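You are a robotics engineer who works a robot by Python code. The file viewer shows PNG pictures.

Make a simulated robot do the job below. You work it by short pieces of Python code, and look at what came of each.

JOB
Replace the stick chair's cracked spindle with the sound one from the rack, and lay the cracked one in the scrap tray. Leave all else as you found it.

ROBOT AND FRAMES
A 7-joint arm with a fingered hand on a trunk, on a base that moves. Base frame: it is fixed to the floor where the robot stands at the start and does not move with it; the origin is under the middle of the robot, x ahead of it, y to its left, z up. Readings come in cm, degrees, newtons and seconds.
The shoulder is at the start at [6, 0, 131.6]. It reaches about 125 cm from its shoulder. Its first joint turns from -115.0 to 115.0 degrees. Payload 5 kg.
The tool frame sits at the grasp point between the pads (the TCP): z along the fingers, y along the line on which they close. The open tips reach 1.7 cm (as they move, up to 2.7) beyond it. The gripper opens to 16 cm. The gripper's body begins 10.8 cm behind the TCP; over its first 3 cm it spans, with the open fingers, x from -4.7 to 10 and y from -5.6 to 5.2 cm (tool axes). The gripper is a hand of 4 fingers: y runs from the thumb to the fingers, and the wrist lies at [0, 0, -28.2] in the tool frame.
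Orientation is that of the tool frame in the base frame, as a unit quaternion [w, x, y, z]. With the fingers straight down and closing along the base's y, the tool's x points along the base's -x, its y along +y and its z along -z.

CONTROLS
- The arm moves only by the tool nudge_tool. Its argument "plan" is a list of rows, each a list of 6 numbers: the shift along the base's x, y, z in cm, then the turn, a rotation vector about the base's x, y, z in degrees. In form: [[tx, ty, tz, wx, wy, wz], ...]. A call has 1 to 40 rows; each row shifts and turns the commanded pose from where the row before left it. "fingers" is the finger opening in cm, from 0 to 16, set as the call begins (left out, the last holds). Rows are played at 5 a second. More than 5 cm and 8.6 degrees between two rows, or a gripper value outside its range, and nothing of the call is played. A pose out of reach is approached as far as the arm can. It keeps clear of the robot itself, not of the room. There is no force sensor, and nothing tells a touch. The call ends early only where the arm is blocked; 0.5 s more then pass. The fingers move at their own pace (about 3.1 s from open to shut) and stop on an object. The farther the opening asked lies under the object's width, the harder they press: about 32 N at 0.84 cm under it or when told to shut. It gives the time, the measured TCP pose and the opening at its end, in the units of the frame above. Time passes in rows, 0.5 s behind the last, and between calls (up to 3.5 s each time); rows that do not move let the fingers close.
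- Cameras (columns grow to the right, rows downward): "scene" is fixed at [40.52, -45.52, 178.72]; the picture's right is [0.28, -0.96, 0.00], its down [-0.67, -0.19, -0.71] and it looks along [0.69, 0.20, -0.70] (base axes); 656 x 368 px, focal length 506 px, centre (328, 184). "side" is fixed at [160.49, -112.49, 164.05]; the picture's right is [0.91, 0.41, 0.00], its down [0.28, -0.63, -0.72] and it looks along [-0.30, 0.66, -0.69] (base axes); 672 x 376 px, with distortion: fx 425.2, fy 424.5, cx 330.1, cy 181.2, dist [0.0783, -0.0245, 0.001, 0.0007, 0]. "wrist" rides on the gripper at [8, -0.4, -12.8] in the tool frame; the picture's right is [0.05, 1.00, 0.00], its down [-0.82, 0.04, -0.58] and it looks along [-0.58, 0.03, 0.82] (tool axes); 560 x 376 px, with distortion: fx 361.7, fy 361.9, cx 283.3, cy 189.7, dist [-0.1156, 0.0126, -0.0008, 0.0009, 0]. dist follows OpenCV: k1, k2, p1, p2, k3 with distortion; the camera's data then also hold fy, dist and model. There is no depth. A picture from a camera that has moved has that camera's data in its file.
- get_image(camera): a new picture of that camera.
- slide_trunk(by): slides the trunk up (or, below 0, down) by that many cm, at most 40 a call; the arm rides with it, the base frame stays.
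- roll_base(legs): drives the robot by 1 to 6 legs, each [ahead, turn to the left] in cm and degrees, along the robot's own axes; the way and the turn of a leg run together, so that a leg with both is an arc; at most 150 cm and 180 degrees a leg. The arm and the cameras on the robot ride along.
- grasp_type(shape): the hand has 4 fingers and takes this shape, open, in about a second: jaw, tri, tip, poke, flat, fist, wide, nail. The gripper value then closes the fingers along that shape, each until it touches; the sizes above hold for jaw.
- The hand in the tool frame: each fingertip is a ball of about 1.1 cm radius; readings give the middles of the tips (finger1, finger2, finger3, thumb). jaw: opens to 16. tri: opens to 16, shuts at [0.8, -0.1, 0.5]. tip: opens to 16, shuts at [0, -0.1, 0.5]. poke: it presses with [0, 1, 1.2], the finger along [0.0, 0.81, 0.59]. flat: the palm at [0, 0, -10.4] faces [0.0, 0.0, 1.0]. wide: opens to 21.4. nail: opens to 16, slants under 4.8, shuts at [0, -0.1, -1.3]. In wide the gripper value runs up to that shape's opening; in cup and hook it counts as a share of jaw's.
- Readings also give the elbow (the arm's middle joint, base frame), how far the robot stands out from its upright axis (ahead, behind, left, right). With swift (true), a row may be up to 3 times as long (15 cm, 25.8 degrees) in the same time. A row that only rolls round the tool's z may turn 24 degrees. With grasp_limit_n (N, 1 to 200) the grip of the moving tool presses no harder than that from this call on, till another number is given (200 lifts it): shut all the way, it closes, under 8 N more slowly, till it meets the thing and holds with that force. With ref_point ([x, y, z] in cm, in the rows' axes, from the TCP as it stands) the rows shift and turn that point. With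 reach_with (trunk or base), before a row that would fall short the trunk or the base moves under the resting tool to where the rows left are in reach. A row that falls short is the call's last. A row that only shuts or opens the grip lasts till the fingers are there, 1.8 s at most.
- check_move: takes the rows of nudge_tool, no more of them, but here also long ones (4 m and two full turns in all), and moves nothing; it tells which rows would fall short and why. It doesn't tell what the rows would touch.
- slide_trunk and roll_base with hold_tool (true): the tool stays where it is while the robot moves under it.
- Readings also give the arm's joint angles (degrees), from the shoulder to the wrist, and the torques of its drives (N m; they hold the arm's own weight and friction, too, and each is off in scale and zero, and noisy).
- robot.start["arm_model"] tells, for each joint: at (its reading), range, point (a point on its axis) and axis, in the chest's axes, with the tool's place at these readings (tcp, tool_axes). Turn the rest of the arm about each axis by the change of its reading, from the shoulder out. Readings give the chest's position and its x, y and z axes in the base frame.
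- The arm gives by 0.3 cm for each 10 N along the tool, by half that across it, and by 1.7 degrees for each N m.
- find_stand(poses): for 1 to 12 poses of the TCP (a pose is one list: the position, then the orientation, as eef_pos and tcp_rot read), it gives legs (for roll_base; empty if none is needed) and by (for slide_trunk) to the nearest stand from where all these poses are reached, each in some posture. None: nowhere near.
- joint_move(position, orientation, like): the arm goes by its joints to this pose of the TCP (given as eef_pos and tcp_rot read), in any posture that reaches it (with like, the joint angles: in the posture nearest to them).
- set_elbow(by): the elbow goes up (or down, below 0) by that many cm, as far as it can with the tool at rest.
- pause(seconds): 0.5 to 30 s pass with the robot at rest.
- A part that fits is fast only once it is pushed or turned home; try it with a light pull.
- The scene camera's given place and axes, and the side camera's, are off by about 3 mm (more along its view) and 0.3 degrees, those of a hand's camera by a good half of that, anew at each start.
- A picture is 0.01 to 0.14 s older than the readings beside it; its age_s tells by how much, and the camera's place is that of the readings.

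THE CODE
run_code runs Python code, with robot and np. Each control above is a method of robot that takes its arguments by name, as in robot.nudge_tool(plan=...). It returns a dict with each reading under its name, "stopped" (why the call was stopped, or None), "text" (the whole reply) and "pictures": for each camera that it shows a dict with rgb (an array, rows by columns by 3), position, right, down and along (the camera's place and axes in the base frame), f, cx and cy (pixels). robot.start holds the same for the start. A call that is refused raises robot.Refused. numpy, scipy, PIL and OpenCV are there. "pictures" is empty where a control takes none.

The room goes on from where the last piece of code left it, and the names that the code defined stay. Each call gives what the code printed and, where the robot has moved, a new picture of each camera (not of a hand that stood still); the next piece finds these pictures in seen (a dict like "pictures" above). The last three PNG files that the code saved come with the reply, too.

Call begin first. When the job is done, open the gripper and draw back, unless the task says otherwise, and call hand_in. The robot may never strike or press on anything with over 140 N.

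Request:
begin()

```text
The code runs in /workdir/runs/start0.
clock: 0.0
eef_pos: [43.96, -40.24, 92.42]
tcp_rot: [0.0, 0.001, 1.0, 0.0]
width: 15.99
shape: jaw
fingertips: [[3.01, 9.03, 0.76], [-0.04, 9.01, 0.67], [-2.98, 9.01, 0.7], [0.01, -9.23, 0.39]]
joint angles: [53.7, 45.6, 8.3, 118.9, -20.9, 16.8, -117.9]
joint torques: [3.15, -33.21, 1.96, -6.55, -0.33, 0.18, 0.31]
elbow: [29.36, -30.62, 163.77]
trunk travel left (down, up): [-67.1, 31.9]
robot x, y, heading: [-0.2, 0.08, -0.0]
stands out: [50.4, 31.0, 35.0, 51.0]
chest position: [0.01, -0.02, 131.7]
chest axes: [[1.0, 0.0, -0.0001], [0.0, 1.0, 0.0001], [0.0001, -0.0001, 1.0]]
at 0 s; pictures: scene, wrist, side
```

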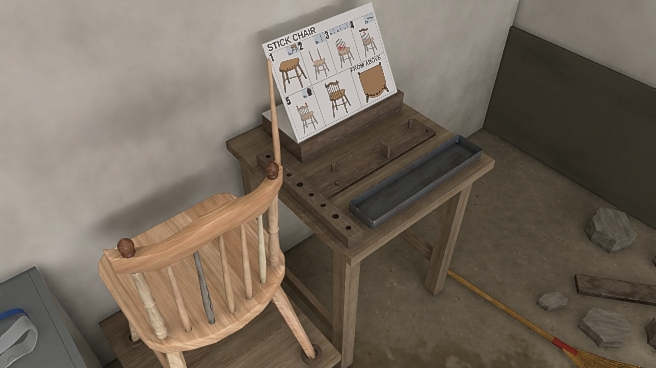

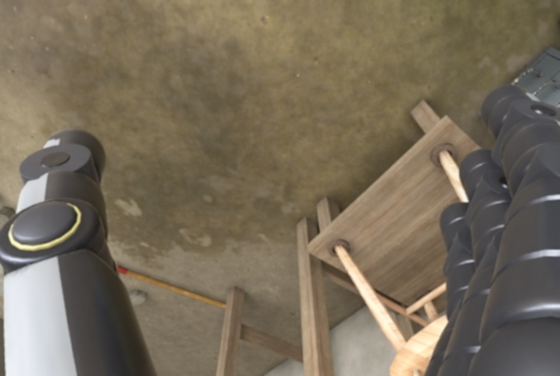

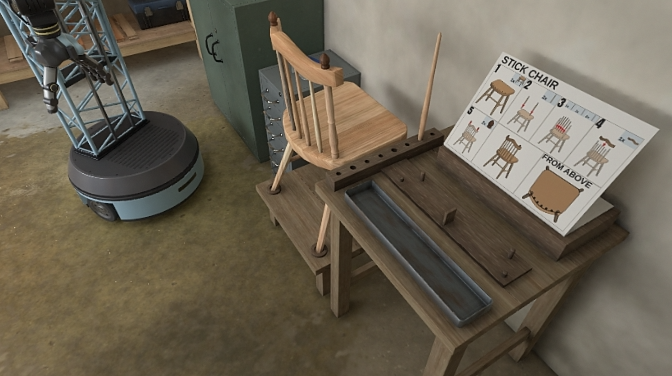

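```python
from PIL import Image
import cv2, json
print(robot.start.keys())
print(robot.start['arm_model'])
P=robot.start['pictures']
for k,v in P.items():
    print(k,{a:b for a,b in v.items() if a!='rgb'})
def up(img,box,s,name):
    im=Image.fromarray(img).crop(box)
    im=im.resize((int(im.width*s),int(im.height*s)),Image.LANCZOS); im.save(name)
up(P['scene']['rgb'],(250,0,420,150),7,'a.png')
up(P['side']['rgb'],(430,40,672,250),5,'b.png')
up(P['scene']['rgb'],(80,140,340,368),5,'c.png')
```

```text
dict_keys(['stopped', 'text', 'clock', 'eef_pos', 'tcp_rot', 'width', 'shape', 'fingertips', 'joint angles', 'joint torques', 'elbow', 'trunk travel left (down, up)', 'robot x, y, heading', 'stands out', 'chest position', 'chest axes', 'pictures', 'arm_model'])
{'at': [53.7, 45.65, 8.27, 118.88, -20.88, 16.82, -117.87], 'range': [[-112.0, 112.0], [-18.0, 155.0], [-147.0, 147.0], [2.0, 147.0], [-164.0, 164.0], [-115.0, 115.0], [-172.0, 172.0]], 'point': [[5.99, 0.02, -9.99], [5.99, 0.02, 0.01], [12.33, -8.61, 10.48], [29.39, -30.79, 31.85], [35.86, -35.95, 18.91], [43.87, -40.19, -11.09], [43.87, -40.19, -18.09]], 'axis': [[0.0001, -0.0001, -1.0], [0.806, 0.592, 0.0], [0.4233, -0.5762, 0.6992], [0.738, 0.6669, 0.1028], [0.2557, -0.1354, -0.9572], [0.4671, 0.8842, -0.0003], [-0.0001, -0.0003, -1.0]], 'slides': [False, False, False, False, False, False, False], 'tcp': [43.87, -40.2, -39.26], 'tool_axes': [[-1.0, -0.0005, 0.0001], [-0.0005, 1.0, -0.0003], [-0.0001, -0.0003, -1.0]]}
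scene {'position': array([ 40.52, -45.52, 178.72]), 'right': array([ 0.2773, -0.9608,  0.    ]), 'down': array([-0.6727, -0.1941, -0.714 ]), 'along': array([ 0.686 ,  0.198 , -0.7002]), 'f': 505.5, 'cx': 328.0, 'cy': 184.0, 'age_s': 0.089}
wrist {'position': array([ 35.66, -40.65, 105.11]), 'right': array([-0.0528,  0.9986,  0.0012]), 'down': array([0.8151, 0.0423, 0.5778]), 'along': array([ 0.5769,  0.0315, -0.8162]), 'f': 361.7, 'cx': 283.3, 'cy': 189.7, 'fy': 361.9, 'dist': array([-0.1156,  0.0126, -0.0008,  0.0009,  0.    ]), 'model': 'radial', 'age_s': 0.091}
side {'position': array([ 160.49, -112.49,  164.05]), 'right': array([0.9121, 0.4101, 0.    ]), 'down': array([ 0.2837, -0.6311, -0.722 ]), 'along': array([-0.296 ,  0.6585, -0.6919]), 'f': 425.2, 'cx': 330.1, 'cy': 181.2, 'fy': 424.5, 'dist': array([ 0.0783, -0.0245,  0.001 ,  0.0007,  0.    ]), 'model': 'radial', 'age_s': 0.096}
at 0 s; pictures: a.png, b.png, c.png
```

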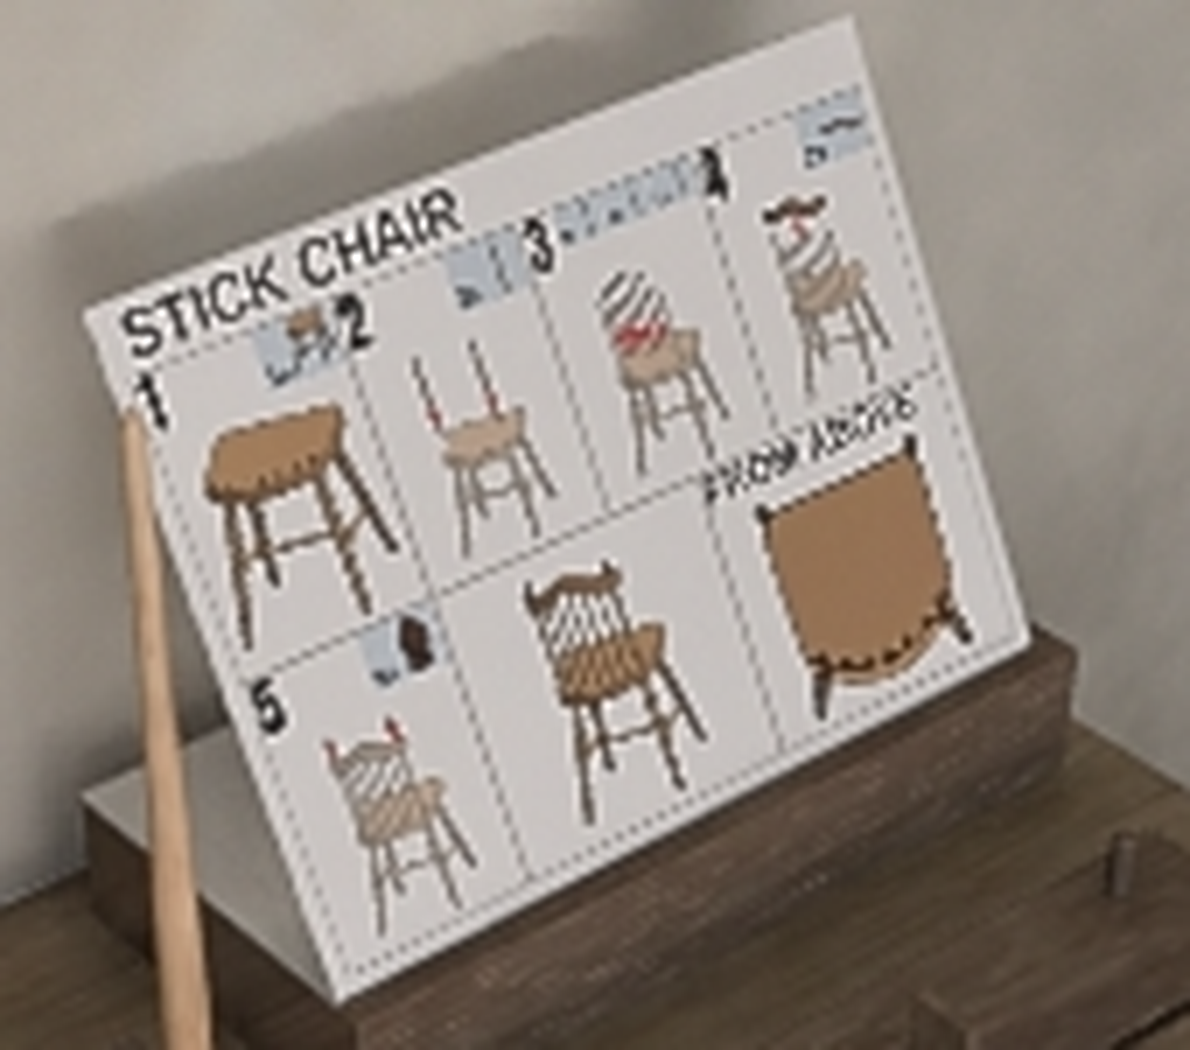

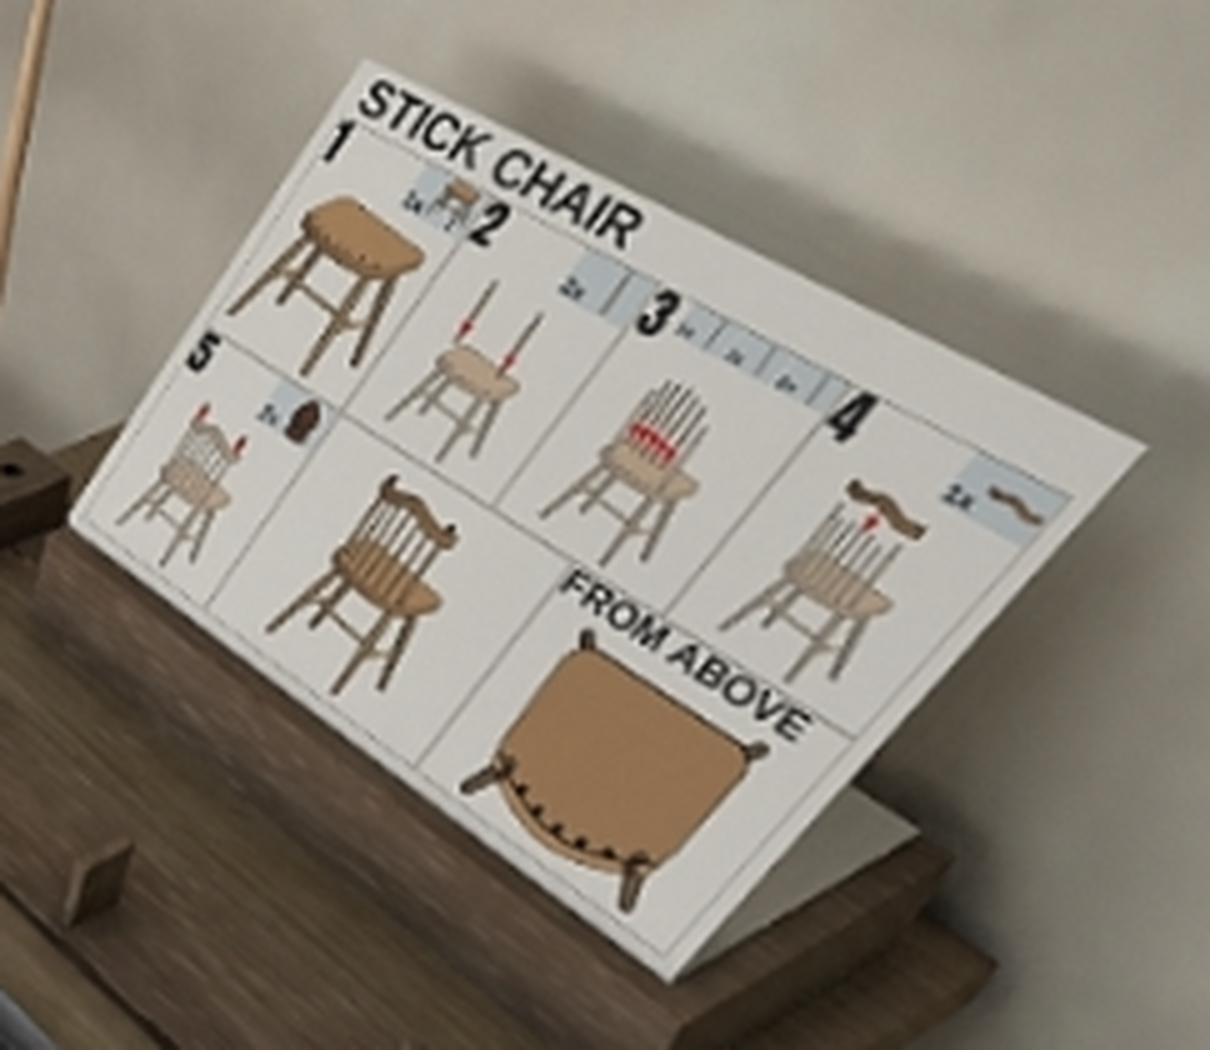

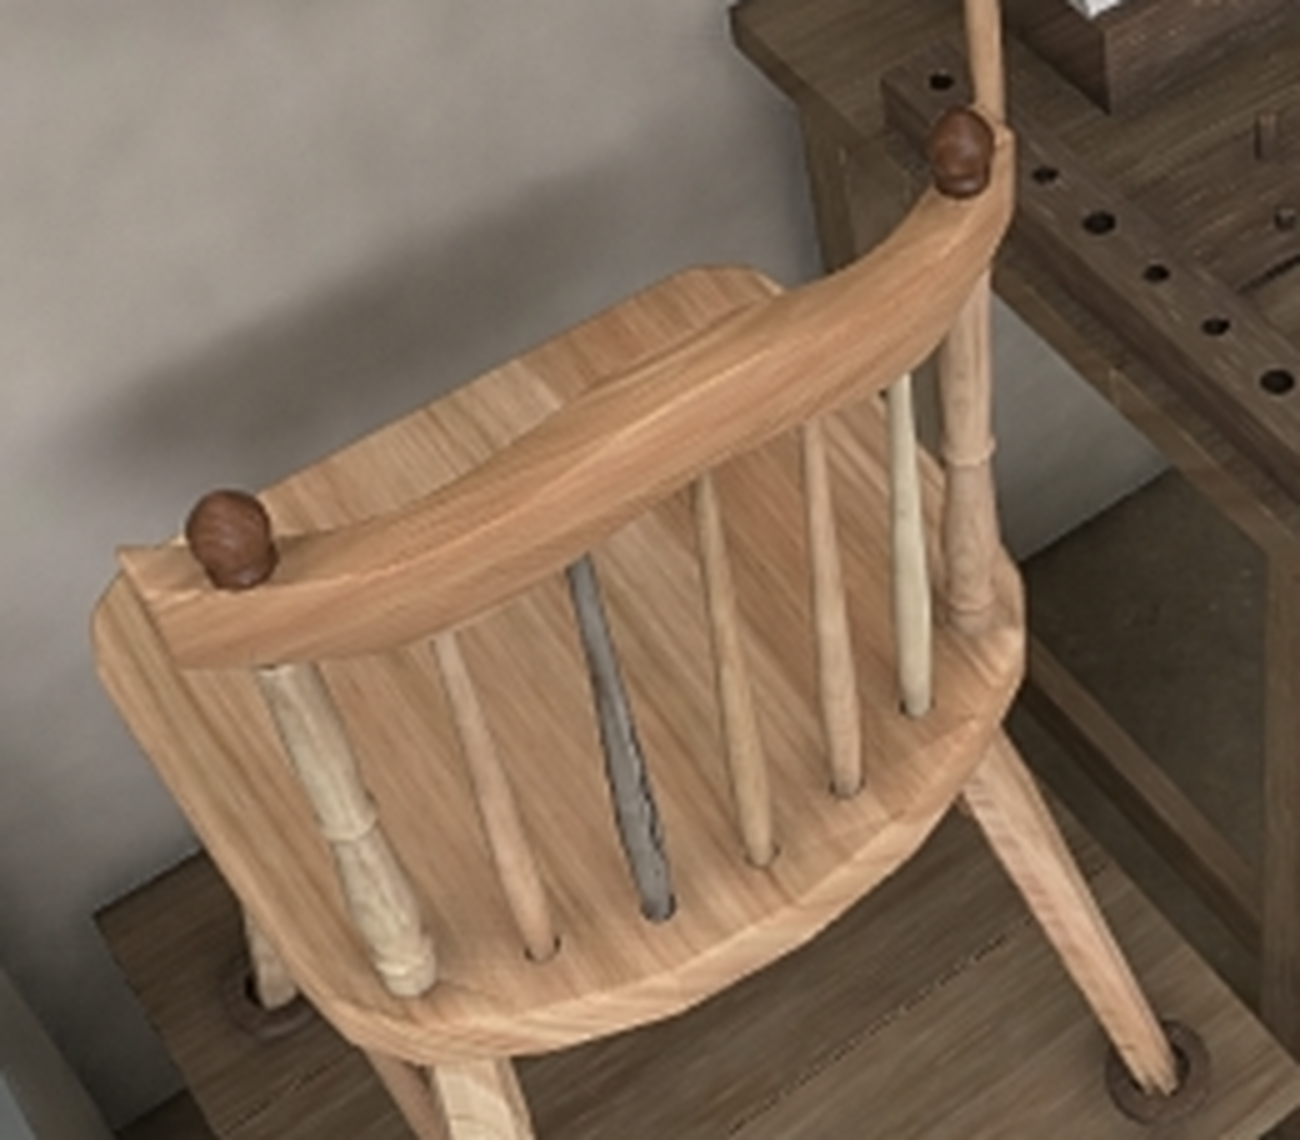

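```python
up(P['scene']['rgb'],(240,90,510,270),5,'a.png')
up(P['side']['rgb'],(300,110,560,340),5,'b.png')
up(P['side']['rgb'],(240,0,460,200),6,'c.png')
```

```text
at 0 s; pictures: a.png, b.png, c.png
```

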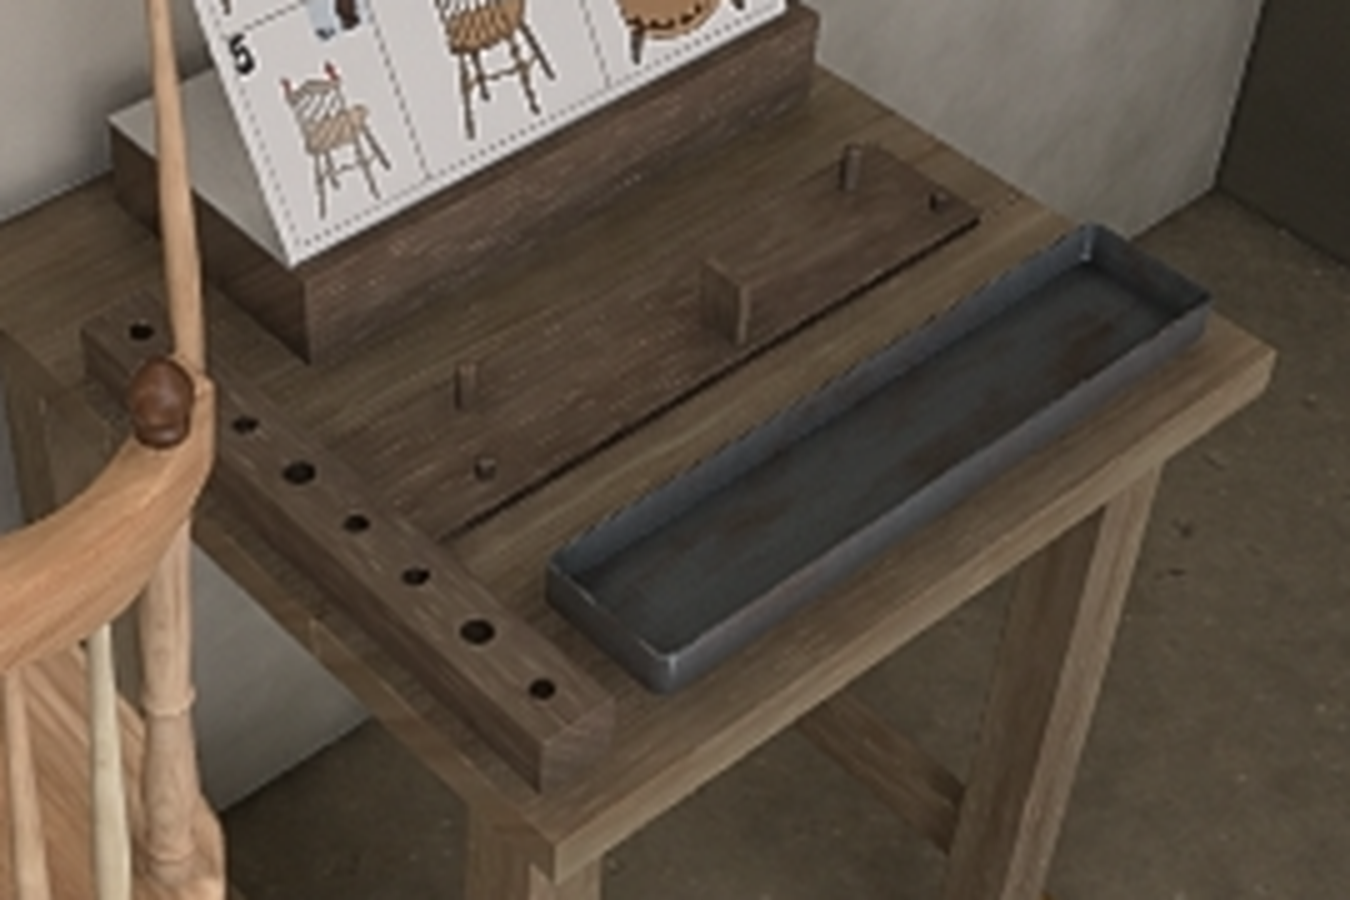

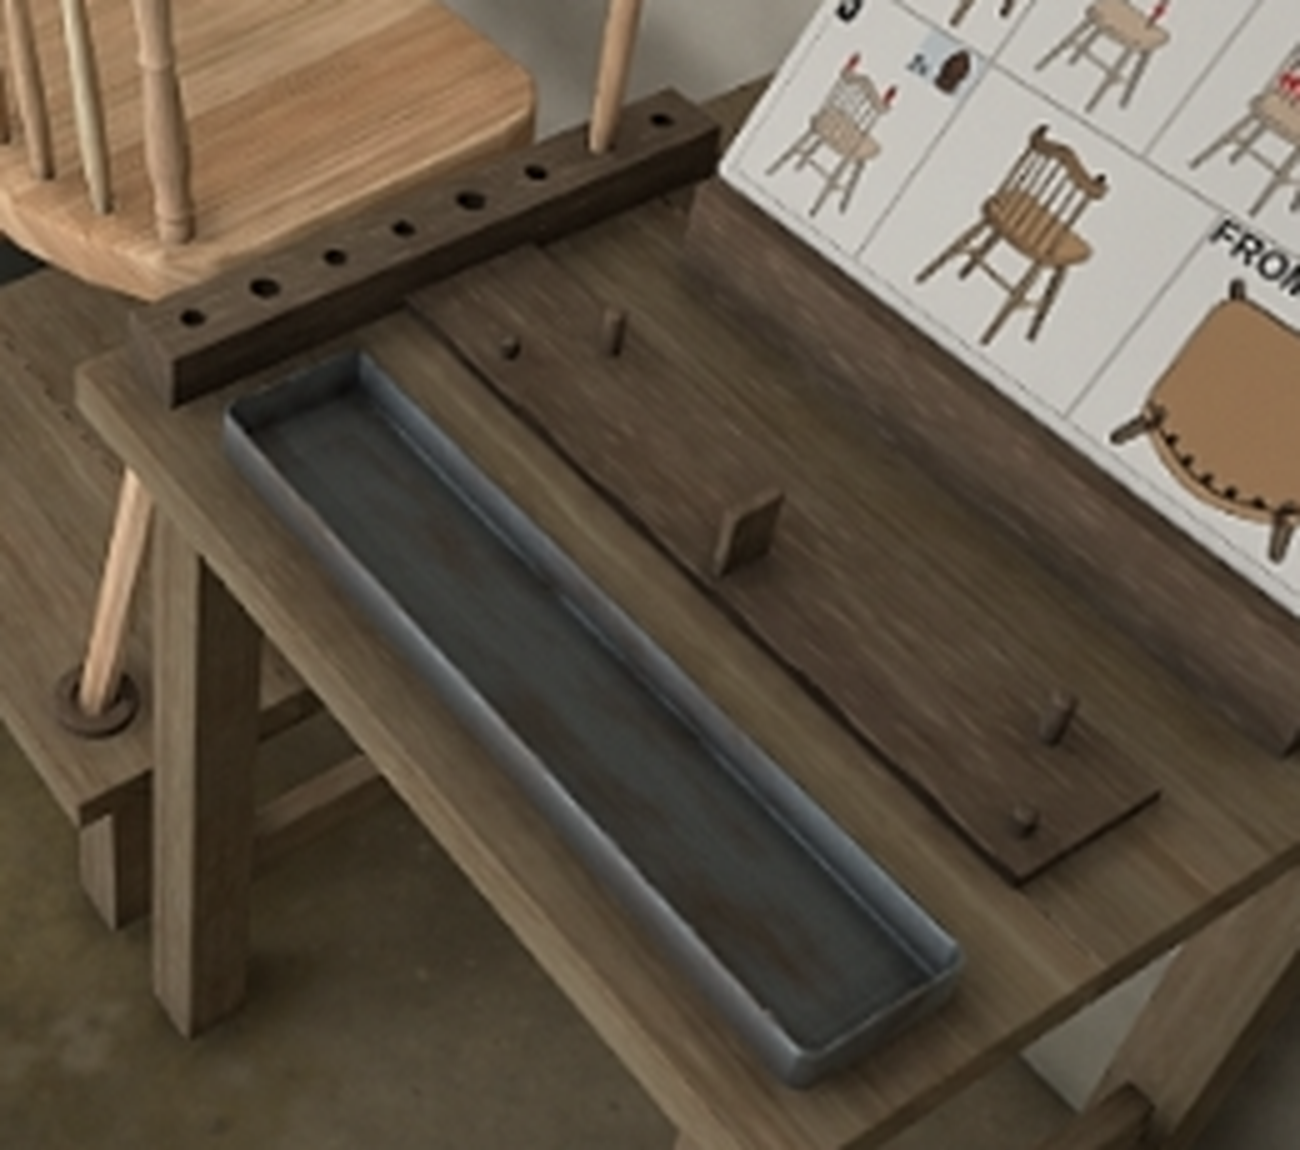

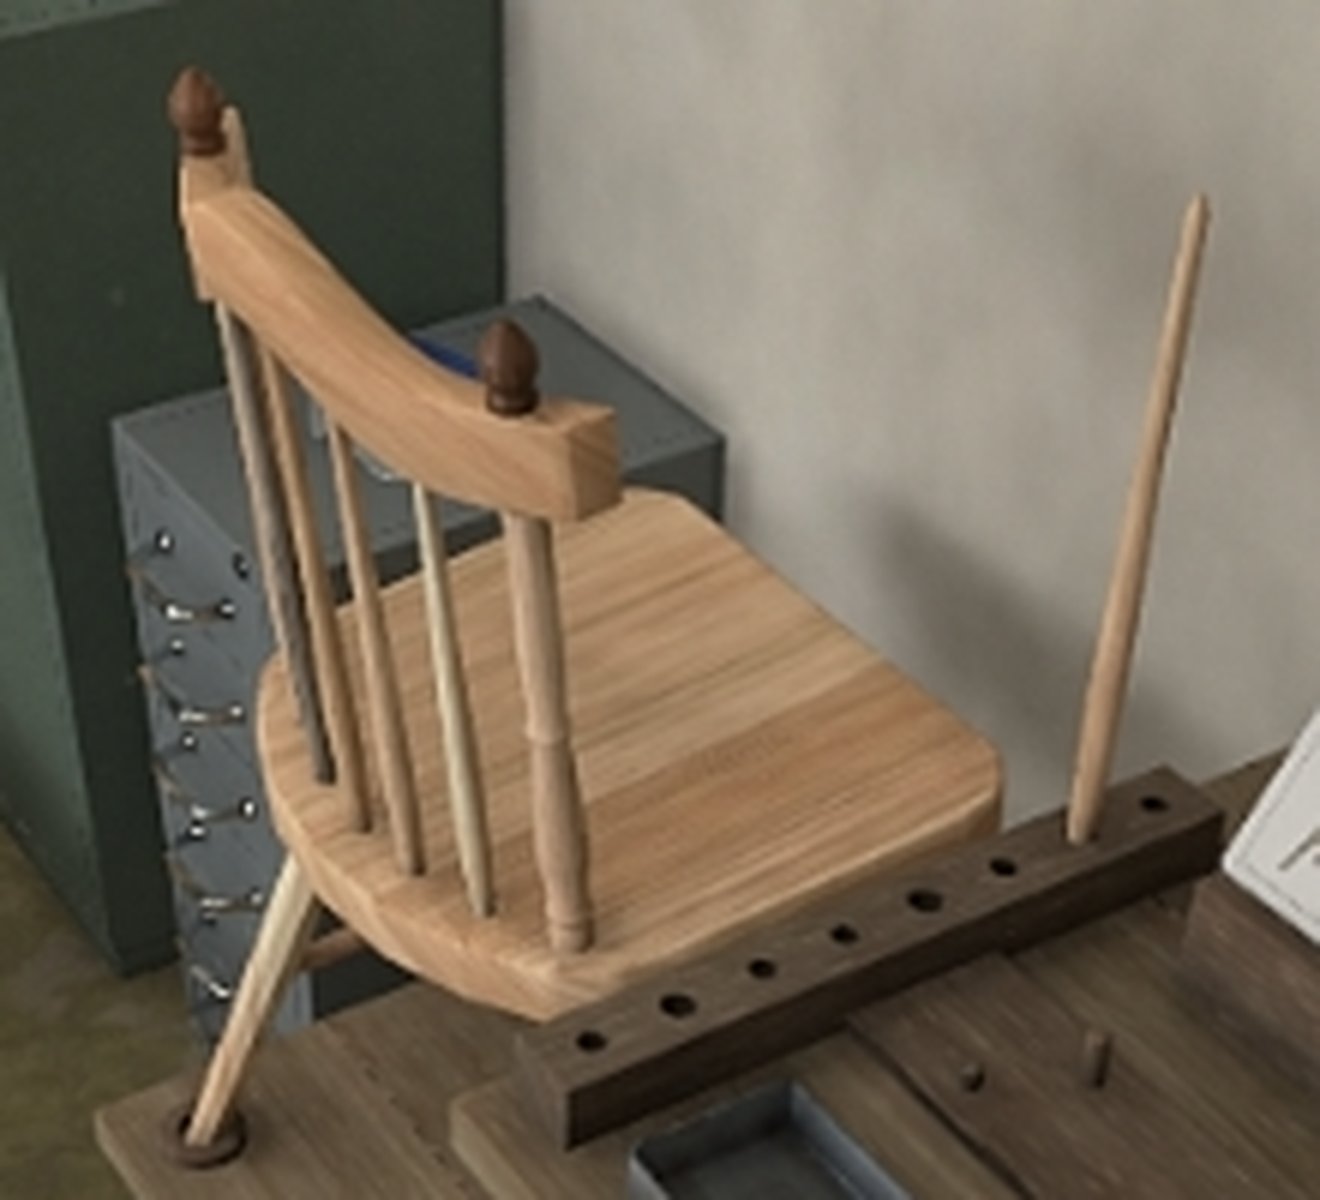

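```python
from scipy.spatial.transform import Rotation as Rot
np.set_printoptions(precision=2,suppress=True,linewidth=160)
def Kd(c):
    K=np.array([[c['f'],0,c['cx']],[0,c.get('fy',c['f']),c['cy']],[0,0,1.]])
    return K,np.array(c.get('dist',np.zeros(5)),float)
def Rc(c): return np.array([c['right'],c['down'],c['along']],float)
def ray(c,uv):
    K,d=Kd(c)
    p=cv2.undistortPointsIter(np.array([[uv]],float),K,d,None,None,(cv2.TERM_CRITERIA_COUNT|cv2.TERM_CRITERIA_EPS,50,1e-9))[0,0]
    v=Rc(c).T@np.array([p[0],p[1],1]); return np.array(c['position'],float),v/np.linalg.norm(v)
def proj(c,X):
    K,d=Kd(c); X=np.atleast_2d(np.array(X,float))
    Y=(X-c['position'])@Rc(c).T
    uv,_=cv2.projectPoints(Y,np.zeros(3),np.zeros(3),K,d); return uv[:,0].squeeze()
def tri(obs):
    A=np.zeros((3,3));b=np.zeros(3);rs=[]
    for c,uv in obs:
        o,v=ray(c,uv);M=np.eye(3)-np.outer(v,v);A+=M;b+=M@o;rs.append((o,M))
    X=np.linalg.solve(A,b)
    return X,np.array([np.linalg.norm(M@(X-o)) for o,M in rs])
def onz(c,uv,z):
    o,v=ray(c,uv);return o+v*(z-o[2])/v[2]
S=P['scene'];D=P['side']
sc=lambda u,v:(80+u/5,140+v/5)
sa=lambda u,v:(240+u/5,90+v/5)
db=lambda u,v:(300+u/5,110+v/5)
dc=lambda u,v:(240+u/6,v/6)
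pts={
'finL':(sc(229,530),dc(195,102)),
'finR':(sc(961,145),dc(509,357)),
'sp2b':(sc(658,908),dc(326,776)),
'sp3b':(sc(763,857),dc(361,826)),
'sp4b':(sc(847,788),dc(412,869)),
'sp5b':(sc(917,708),dc(483,910)),
'postRb':(sc(968,620),dc(572,940)),
'h1':(sa(542,689),db(191,318)),
'h2':(sa(477,631),db(264,288)),
'h3':(sa(415,576),db(335,257)),
'h4':(sa(356,523),db(403,229)),
'h5':(sa(299,472),db(470,200)),
'h6':(sa(244,424),db(536,173)),
'h8':(sa(141,331),db(660,120)),
'newtop':((250+133/7,405/7),dc(1200,195)),
'pegL_top':(sa(466,368),db(615,314)),
'pegL_bot':(sa(465,403),db(611,351)),
'pegR_top':(sa(853,150),db(1064,700)),
'pegR_bot':(sa(849,186),db(1051,738)),
'pinL_top':(sa(485,462),db(511,343)),
'pinR_top':(sa(939,197),db(1026,815)),
'blk_ft':(sa(744,287),db(727,520)),
'blk_fb':(sa(742,342),db(720,574)),
'tray_c1':(sa(670,655),db(229,408)),
'tray_c2':(sa(552,560),db(360,353)),
'tray_c3':(sa(1090,225),db(960,950)),
'tray_c4':(sa(1212,297),db(800,1050)),
'tab_c':(sa(556,845),db(78,370)),
'boardc':(sa(978,215),db(1018,876)),
}
W={}
for k,(a,b) in pts.items():
    X,e=tri([(S,a),(D,b)]);W[k]=X;print(k,X,e)
```

```text
finL [ 86.32   6.42 105.53] [0.04 0.04]
finR [113.6  -11.96 105.33] [0.09 0.09]
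sp2b [95.18  0.07 67.21] [0.09 0.09]
sp3b [99.41 -3.58 67.09] [0.03 0.03]
sp4b [104.21  -6.17  67.23] [0. 0.]
sp5b [109.75  -7.87  67.24] [0.04 0.04]
postRb [115.74  -8.48  67.44] [0. 0.]
h1 [124.67 -26.81  78.28] [0.07 0.07]
h2 [127.62 -22.49  78.26] [0.1 0.1]
h3 [130.53 -18.16  78.31] [0.07 0.07]
h4 [133.45 -13.9   78.31] [0.11 0.11]
h5 [136.37  -9.59  78.37] [0.1 0.1]
h6 [139.33  -5.25  78.3 ] [0.07 0.07]
h8 [145.13   3.29  78.41] [0.12 0.12]
newtop [142.2   -1.17 114.  ] [0.1 0.1]
pegL_top [147.47 -16.28  78.37] [0.06 0.06]
pegL_bot [147.67 -16.19  75.33] [0.07 0.07]
pegR_top [174.84 -34.76  78.35] [0.05 0.05]
pegR_bot [175.03 -34.79  75.31] [0. 0.]
pinL_top [142.19 -18.94  76.25] [0.08 0.08]
pinR_top [174.4  -40.7   76.16] [0. 0.]
blk_ft [157.37 -30.98  79.83] [0.24 0.24]
blk_fb [157.67 -31.06  75.43] [0.01 0.01]
tray_c1 [129.41 -32.53  77.76] [0.07 0.07]
tray_c2 [134.6  -24.8   77.48] [0. 0.]
tray_c3 [172.5  -50.39  77.46] [0.02 0.02]
tray_c4 [167.05 -58.33  77.73] [0.1 0.1]
tab_c [118.38 -29.35  73.77] [0.14 0.14]
boardc [174.72 -43.39  74.98] [0.04 0.04]
at 0 s; pictures: none, as the robot has not moved
```

```python
O=np.r_[(W['finL'][:2]+W['finR'][:2])/2,0]
ang=np.radians(-34.0)
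U=np.array([np.cos(ang),np.sin(ang),0]);V=np.array([-np.sin(ang),np.cos(ang),0]);Z=np.array([0,0,1.])
B=np.array([U,V,Z]).T
w2b=lambda p:O+np.array(p,float)@B.T
b2w=lambda p:(np.array(p,float)-O)@B
for k in W: print(k,b2w(W[k]))
for n,c,uv,z in [('broom1',S,(450,272),2),('broom2',S,(600,360),2),('broom3',S,(650,366),2),('stone',S,(550,300),2),('standleg',D,(323,294),0),('tableg',D,(338,316),0),('standleg2',D,(274,226),0),('base',D,(135,165),25)]:
    print(n,b2w(onz(c,uv,z)))
for sh in ['tri','tip','nail','jaw']:
    r=robot.grasp_type(shape=sh); print(sh,r['fingertips'],r['width'])
    for w in [5,3]:
        r=robot.nudge_tool(plan=[[0]*6]*3,fingers=w); r=robot.pause(seconds=1.5); print('  ',w,r['fingertips'],r['width'])
        if w==3: Image.fromarray(robot.get_image(camera='wrist')['pictures']['wrist']['rgb']).save(sh+'.png')
print(r['text'])
```

```text
finL [-16.45  -0.01 105.53]
finR [ 16.45   0.01 105.33]
sp2b [-5.55 -0.32 67.21]
sp3b [-0.   -0.98 67.09]
sp4b [ 5.43 -0.44 67.23]
sp5b [10.97  1.25 67.24]
postRb [16.27  4.09 67.44]
h1 [33.92 -6.11 78.28]
h2 [33.96 -0.88 78.26]
h3 [33.95  4.33 78.31]
h4 [33.99  9.5  78.31]
h5 [34.   14.7  78.37]
h6 [34.02 19.96 78.3 ]
h8 [34.06 30.28 78.41]
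newtop [ 34.12  24.95 114.  ]
pegL_top [46.94 15.36 78.37]
pegL_bot [47.06 15.55 75.33]
pegR_top [79.96 15.35 78.35]
pegR_bot [80.14 15.43 75.31]
pinL_top [44.05 10.21 76.25]
pinR_top [82.92 10.18 76.16]
blk_ft [63.37  8.71 79.83]
blk_fb [63.66  8.81 75.43]
tray_c1 [41.06 -8.21 77.76]
tray_c2 [41.04  1.11 77.48]
tray_c3 [86.77  1.09 77.46]
tray_c4 [86.68 -8.55 77.73]
tab_c [ 30.13 -11.73  73.77]
boardc [84.69  8.13 74.98]
broom1 [95.72 -4.5   2.  ]
broom2 [107.69 -65.78   2.  ]
broom3 [119.54 -78.69   2.  ]
stone [116.13 -39.48   2.  ]
standleg [24.72 -6.94  0.  ]
tableg [36.8  -6.93  0.  ]
standleg2 [-21.15  -7.96   0.  ]
base [-71.38 -55.11  25.  ]
tri [[3.01, 9.03, 0.76], [-0.04, 9.01, 0.67], [-2.95, 11.76, -0.91], [0.0, -9.28, 0.45]] 15.99
   5 [[3.05, 3.51, 0.61], [0.03, 3.44, 0.63], [-2.97, 11.95, -0.91], [-0.04, -3.68, 0.4]] 5.04
   3 [[3.02, 2.6, 0.66], [-0.05, 2.61, 0.67], [-3.01, 12.54, -1.5], [-0.04, -2.74, 0.48]] 2.96
tip [[2.97, 12.06, -1.21], [0.0, 8.85, 0.75], [-3.01, 12.54, -1.5], [0.03, -8.76, 0.58]] 16.0
   5 [[2.93, 12.46, -1.44], [0.02, 3.52, 0.63], [-3.04, 12.37, -1.33], [-0.05, -3.81, 0.37]] 5.23
   3 [[3.02, 12.43, -1.52], [-0.09, 2.64, 0.64], [-2.93, 12.48, -1.61], [-0.01, -2.7, 0.34]] 3.01
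nail [[3.02, 12.43, -1.52], [-0.01, 8.96, 0.73], [-2.93, 12.48, -1.61], [-0.01, -8.86, 0.6]] 16.02
   5 [[2.95, 12.38, -1.55], [0.0, 3.56, -0.99], [-3.05, 12.22, -1.3], [0.01, -3.82, -1.3]] 4.97
   3 [[3.0, 12.5, -1.5], [-0.04, 2.56, -1.24], [-2.96, 12.41, -1.42], [-0.02, -2.74, -1.48]] 3.03
jaw [[3.0, 9.06, 0.56], [0.02, 8.46, 0.88], [-2.98, 9.15, 0.54], [-0.02, -8.89, 0.59]] 15.84
   5 [[3.01, 3.65, 0.6], [0.06, 3.61, 0.64], [-2.99, 3.6, 0.72], [-0.01, -3.74, 0.37]] 5.01
   3 [[3.06, 2.44, 0.56], [0.04, 2.47, 0.59], [-3.02, 2.53, 0.57], [-0.07, -2.74, 0.35]] 2.95
clock: 34.6
eef_pos: [43.96, -40.25, 92.42]
tcp_rot: [0.0, 0.001, 1.0, 0.0]
width: 2.95
shape: jaw
fingertips: [[3.06, 2.44, 0.56], [0.04, 2.47, 0.59], [-3.02, 2.53, 0.57], [-0.07, -2.74, 0.35]]
joint angles: [53.7, 45.6, 8.3, 118.9, -20.9, 16.8, -117.9]
joint torques: [3.35, -32.77, 2.52, -6.91, -0.33, 0.14, 0.29]
elbow: [29.36, -30.62, 163.77]
trunk travel left (down, up): [-67.1, 31.9]
robot x, y, heading: [-0.2, 0.08, -0.0]
stands out: [50.4, 31.0, 35.0, 48.3]
chest position: [0.01, -0.02, 131.7]
chest axes: [[1.0, 0.0, -0.0001], [0.0, 1.0, 0.0001], [0.0001, -0.0001, 1.0]]
at 35 s; pictures: scene, wrist, side, tip.png, nail.png, jaw.png
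```

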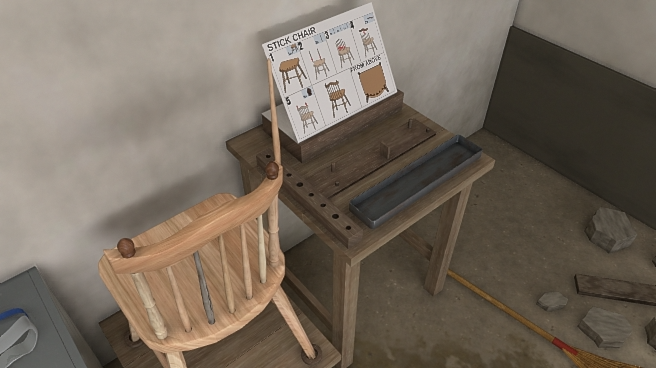

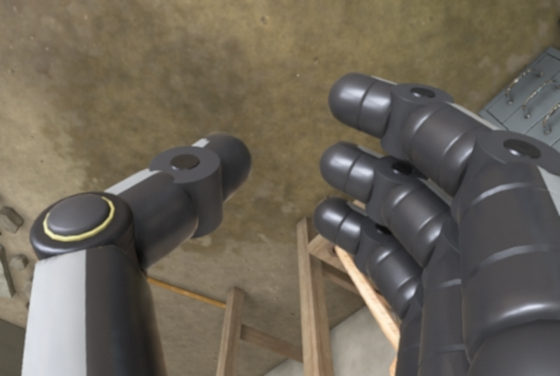

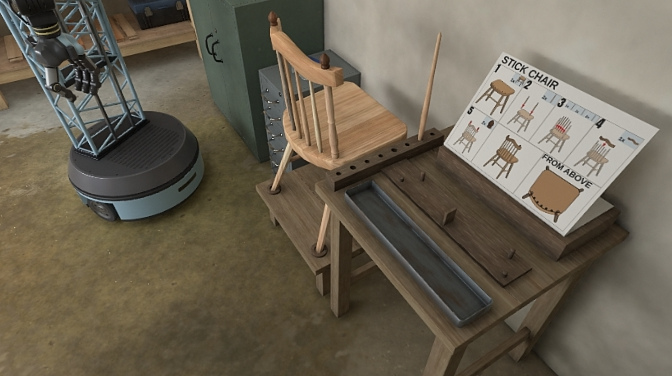

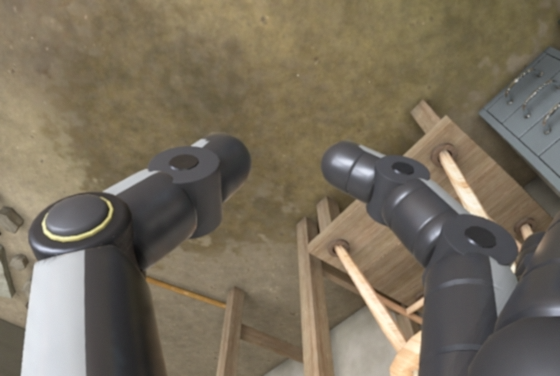

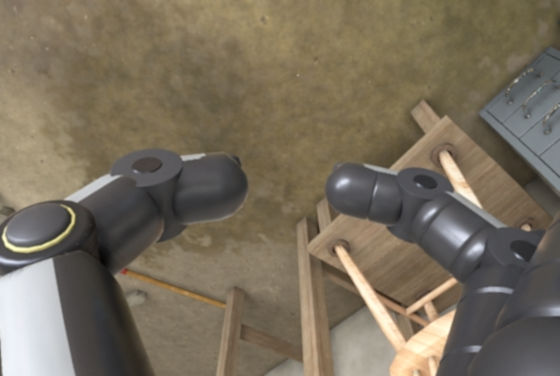

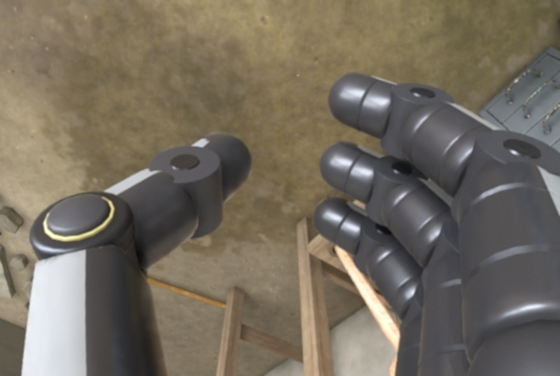

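```python
r=robot.slide_trunk(by=20)
tgt=w2b([28,-62,0]); x,y,h=r['robot x, y, heading']
d=tgt[:2]-[x,y]; a=np.degrees(np.arctan2(d[1],d[0])); print(tgt,a,np.linalg.norm(d))
r=robot.roll_base(legs=[[0,a-h],[float(np.linalg.norm(d)),0]])
print(r['text'])
x,y,h=r['robot x, y, heading']
r=robot.roll_base(legs=[[0,56-h]])
print(r['text']); print(b2w([*r['robot x, y, heading'][:2],0]))
```

```text
[ 88.51 -69.83   0.  ] -38.241283496025645 112.94162042769737
clock: 45.2
eef_pos: [99.1, -128.05, 112.35]
tcp_rot: [0.0, 0.322, 0.947, 0.0]
width: 2.95
shape: jaw
fingertips: [[3.06, 2.44, 0.56], [0.04, 2.47, 0.59], [-3.02, 2.53, 0.57], [-0.07, -2.74, 0.35]]
joint angles: [53.7, 45.6, 8.3, 118.9, -21.0, 17.0, -117.7]
joint torques: [3.88, -33.57, 1.82, -6.13, -0.36, 0.05, 0.22]
elbow: [93.67, -111.55, 183.54]
trunk travel left (down, up): [-87.1, 11.9]
robot x, y, heading: [89.0, -69.23, -37.4]
stands out: [50.5, 31.0, 35.0, 48.3]
chest position: [89.06, -69.32, 151.57]
chest axes: [[0.7916, -0.611, -0.0002], [0.611, 0.7916, 0.0001], [0.0, -0.0002, 1.0]]
clock: 49.7
eef_pos: [146.95, -55.54, 112.38]
tcp_rot: [-0.001, -0.469, 0.883, 0.0]
width: 2.95
shape: jaw
fingertips: [[3.06, 2.44, 0.56], [0.04, 2.47, 0.59], [-3.02, 2.53, 0.57], [-0.07, -2.74, 0.35]]
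joint angles: [53.8, 45.5, 8.4, 118.9, -21.1, 16.9, -117.7]
joint torques: [3.78, -32.71, 1.88, -6.81, -0.36, 0.21, 0.25]
elbow: [130.84, -62.22, 183.42]
trunk travel left (down, up): [-87.1, 11.9]
robot x, y, heading: [88.91, -69.63, 55.9]
stands out: [50.4, 31.0, 35.0, 48.3]
chest position: [89.09, -69.29, 151.57]
chest axes: [[0.5601, 0.8284, -0.0001], [-0.8284, 0.5601, 0.0002], [0.0002, 0.0, 1.0]]
[ 28.22 -61.61   0.  ]
at 50 s; pictures: scene, wrist, side
```

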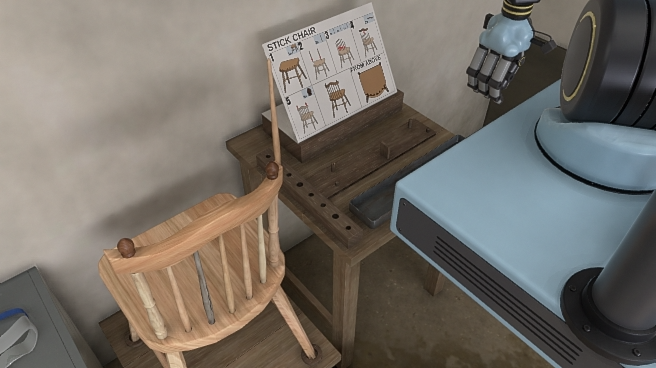

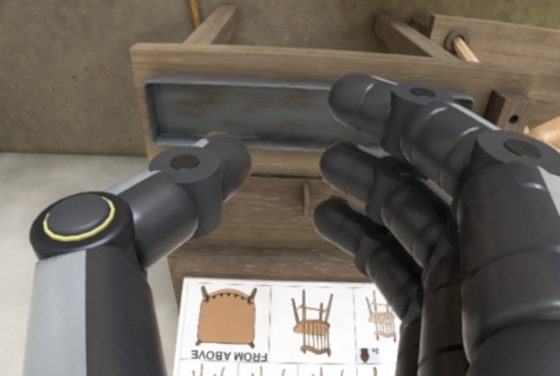

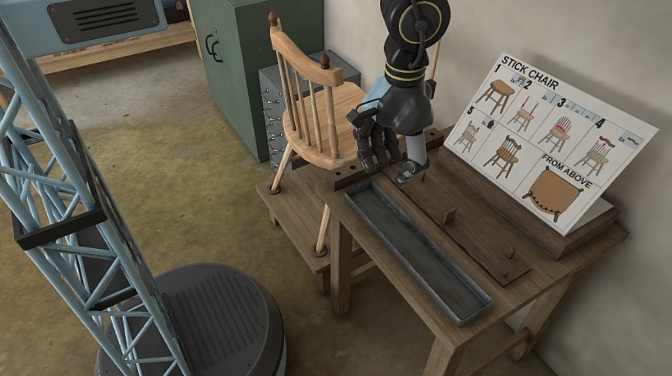

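```python
last=r
def q2R(q): return Rot.from_quat([q[1],q[2],q[3],q[0]]).as_matrix()
def R2q(R):
    q=Rot.from_matrix(R).as_quat(); return [q[3],q[0],q[1],q[2]]
def unit(v): v=np.array(v,float); return v/np.linalg.norm(v)
def frame(z,x):
    z=unit(z);x=np.array(x,float);x=unit(x-z*(x@z));return np.array([x,np.cross(z,x),z]).T
def pose(r=None):
    r=r or last
    return b2w(r['eef_pos']),B.T@q2R(r['tcp_rot'])
def rows_between(p0,R0,p1,R1,step=3.0,astep=6.0):
    d=B@(np.array(p1,float)-p0); rv=B@Rot.from_matrix(R1@R0.T).as_rotvec(degrees=True)
    n=int(max(1,np.ceil(np.linalg.norm(d)/step),np.ceil(np.linalg.norm(rv)/astep)))
    return [list(np.r_[d,rv]/n)]*n
def stat(r=None):
    r=r or last; p,R=pose(r)
    print('t',r['clock'],'p',p,'x',np.round(R[:,0],3).tolist(),'z',np.round(R[:,2],3).tolist(),'w',r['width'],'stop',r['stopped'])
    print('   q',r['joint angles'],'tau',r['joint torques'],'elb',b2w(r['elbow']),'chest z',r['chest position'][2])
def play(rows,**kw):
    global last
    for i in range(0,len(rows),40):
        last=robot.nudge_tool(plan=[[float(x) for x in row] for row in rows[i:i+40]],**kw)
        if last['stopped']: print('STOPPED',last['stopped']); print(last['text']); raise RuntimeError('stopped')
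    return last
def go(p,R=None,step=3.0,astep=6.0,**kw):
    p0,R0=pose()
    if R is None: R=R0
    return play(rows_between(p0,R0,p,R,step,astep),**kw)
def rel(d,rv=(0,0,0),step=2.0,astep=4.0,**kw):
    d=B@np.array(d,float);rv=B@np.array(rv,float)
    n=int(max(1,np.ceil(np.linalg.norm(d)/step-1e-6),np.ceil(np.linalg.norm(rv)/astep-1e-6)))
    return play([list(np.r_[d,rv]/n)]*n,**kw)
def chk(wps):
    p0,R0=pose();rows=[]
    for p,R in wps:
        rows+=rows_between(p0,R0,p,R,30,40);p0,R0=np.array(p,float),R
    print(robot.check_move(plan=[[float(x) for x in row] for row in rows])['text'])
def grip(w,t=None,**kw):
    global last
    last=robot.nudge_tool(plan=[[0]*6]*2,fingers=w,**kw)
    if t: last=robot.pause(seconds=t)
    return last
shots={}
def shot(name,cam='wrist'):
    r=robot.get_image(camera=cam); c=dict(r['pictures'][cam]); c['pose']=pose(); shots[name]=c; return c
def show(c,name,box=None,s=2.5,pts=None,lines=None,gam=1.0):
    img=c['rgb']
    if gam!=1: img=(255*(img/255.)**gam).astype(np.uint8)
    if box is None: box=(0,0,img.shape[1],img.shape[0])
    im=Image.fromarray(img).crop(box); im=np.array(im.resize((int(im.width*s),int(im.height*s)),Image.BICUBIC))
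    if pts is not None:
        for uv in np.atleast_2d(proj(c,w2b(pts))):
            cv2.drawMarker(im,(int(round((uv[0]-box[0])*s)),int(round((uv[1]-box[1])*s))),(0,255,0),cv2.MARKER_CROSS,9,1)
    if lines is not None:
        for L in lines:
            uv=(np.atleast_2d(proj(c,w2b(L)))-box[:2])*s
            cv2.polylines(im,[np.round(uv*16).astype(np.int32)],False,(0,255,255),1,cv2.LINE_AA,4)
    Image.fromarray(im).save(name); return im
grip(16,1.5); stat()
# camera looks 35 deg off tool z toward -x
Rcard=frame([0,0.26,-0.966],[0,-1,0])
go([64,-2,116],Rcard); stat()
c=shot('card'); show(c,'a.png')
```

```text
t 53.8 p [ 68.49 -17.5  112.38] x [-0.001, -1.0, 0.0] z [0.0, 0.0, -1.0] w 15.95 stop None
   q [53.8, 45.5, 8.4, 118.9, -21.1, 16.9, -117.7] tau [3.55, -33.44, 1.92, -7.01, -0.4, 0.2, 0.3] elb [ 58.86 -31.99 183.65] chest z 151.57
t 56.2 p [ 63.82  -1.77 115.76] x [0.001, -0.967, -0.256] z [-0.001, 0.256, -0.967] w 15.95 stop None
   q [52.5, 45.5, 18.2, 115.0, -17.9, 10.1, -113.7] tau [3.6, -33.68, 4.41, -8.47, -0.24, -0.47, 0.27] elb [ 57.98 -30.77 183.62] chest z 151.62
at 56 s; pictures: scene, wrist, side, a.png
```

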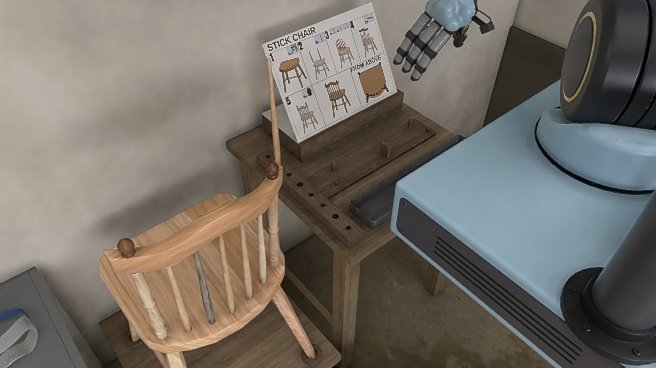

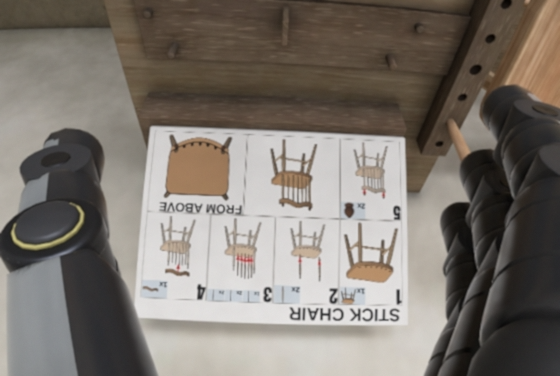

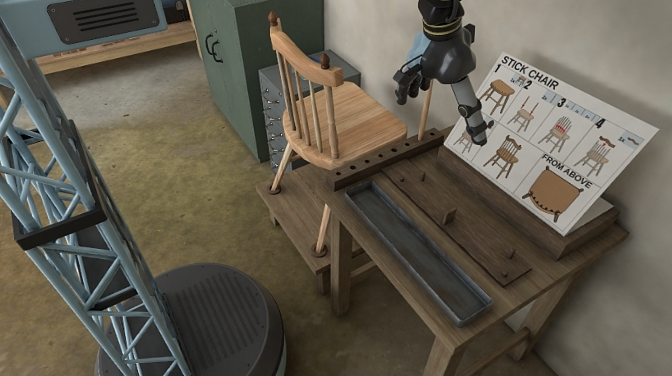

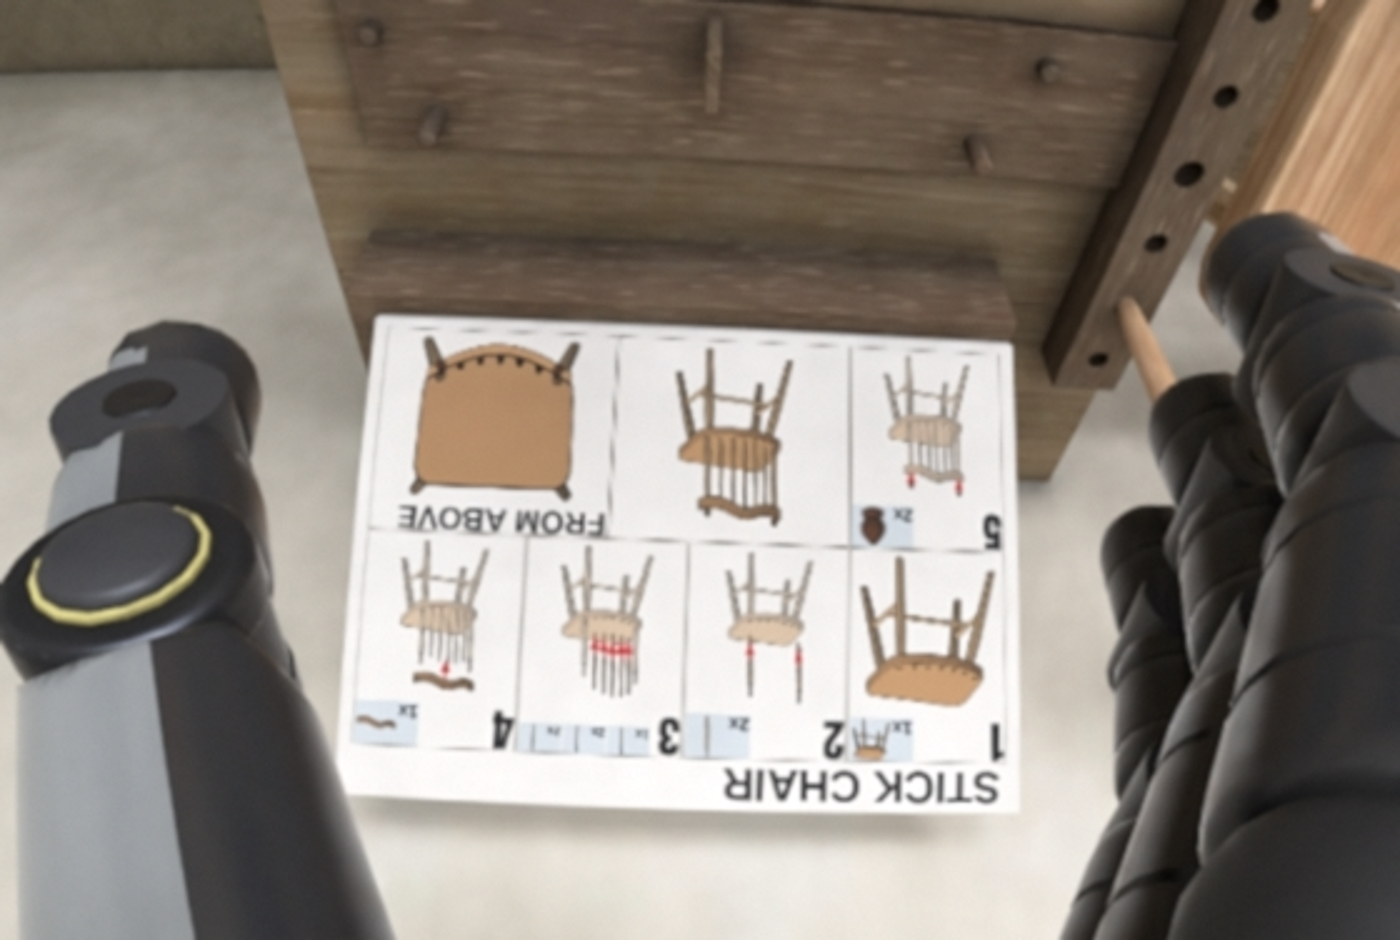

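```python
Rdn=frame([0,0,-1],[0,-1,0])
def goto(p,R=None,step=3.0,astep=6.0,tol=0.06,n=2,**kw):
    if R is None: R=pose()[1]
    go(p,R,step,astep,**kw)
    for i in range(n):
        p0,R0=pose()
        if np.linalg.norm(p0-p)<tol and np.linalg.norm(Rot.from_matrix(R@R0.T).as_rotvec(degrees=True))<0.25: break
        go(p,R)
    return last
goto([50,4,90],Rdn); stat()
c=shot('pegL1'); show(c,'a.png',pts=[b2w(W[k]) for k in ['pegL_top','pegL_bot','pinL_top','blk_ft','blk_fb','h3','h4','h5','h6']],gam=0.8)
goto([77,4,90],Rdn); stat()
c=shot('pegR1'); show(c,'b.png',pts=[b2w(W[k]) for k in ['pegR_top','pegR_bot','pinR_top','blk_ft','blk_fb']],gam=0.8)
```

```text
t 60.6 p [49.83  3.93 90.02] x [0.005, -1.0, 0.0] z [0.009, -0.0, -1.0] w 15.95 stop None
   q [21.6, 72.7, 2.2, 94.9, -11.2, 12.6, -100.5] tau [3.72, -40.77, 0.58, -6.29, -0.29, 0.24, 0.34] elb [ 46.14 -10.04 161.94] chest z 151.45
t 64.3 p [76.93  3.95 90.06] x [-0.001, -1.0, -0.003] z [-0.001, 0.003, -1.0] w 15.95 stop None
   q [44.6, 80.3, 8.6, 70.1, -16.6, 30.6, -118.8] tau [3.26, -45.29, 2.49, -9.78, -0.31, 0.07, 0.28] elb [ 62.81 -19.46 155.73] chest z 151.46
at 64 s; pictures: scene, wrist, side, a.png, b.png
```

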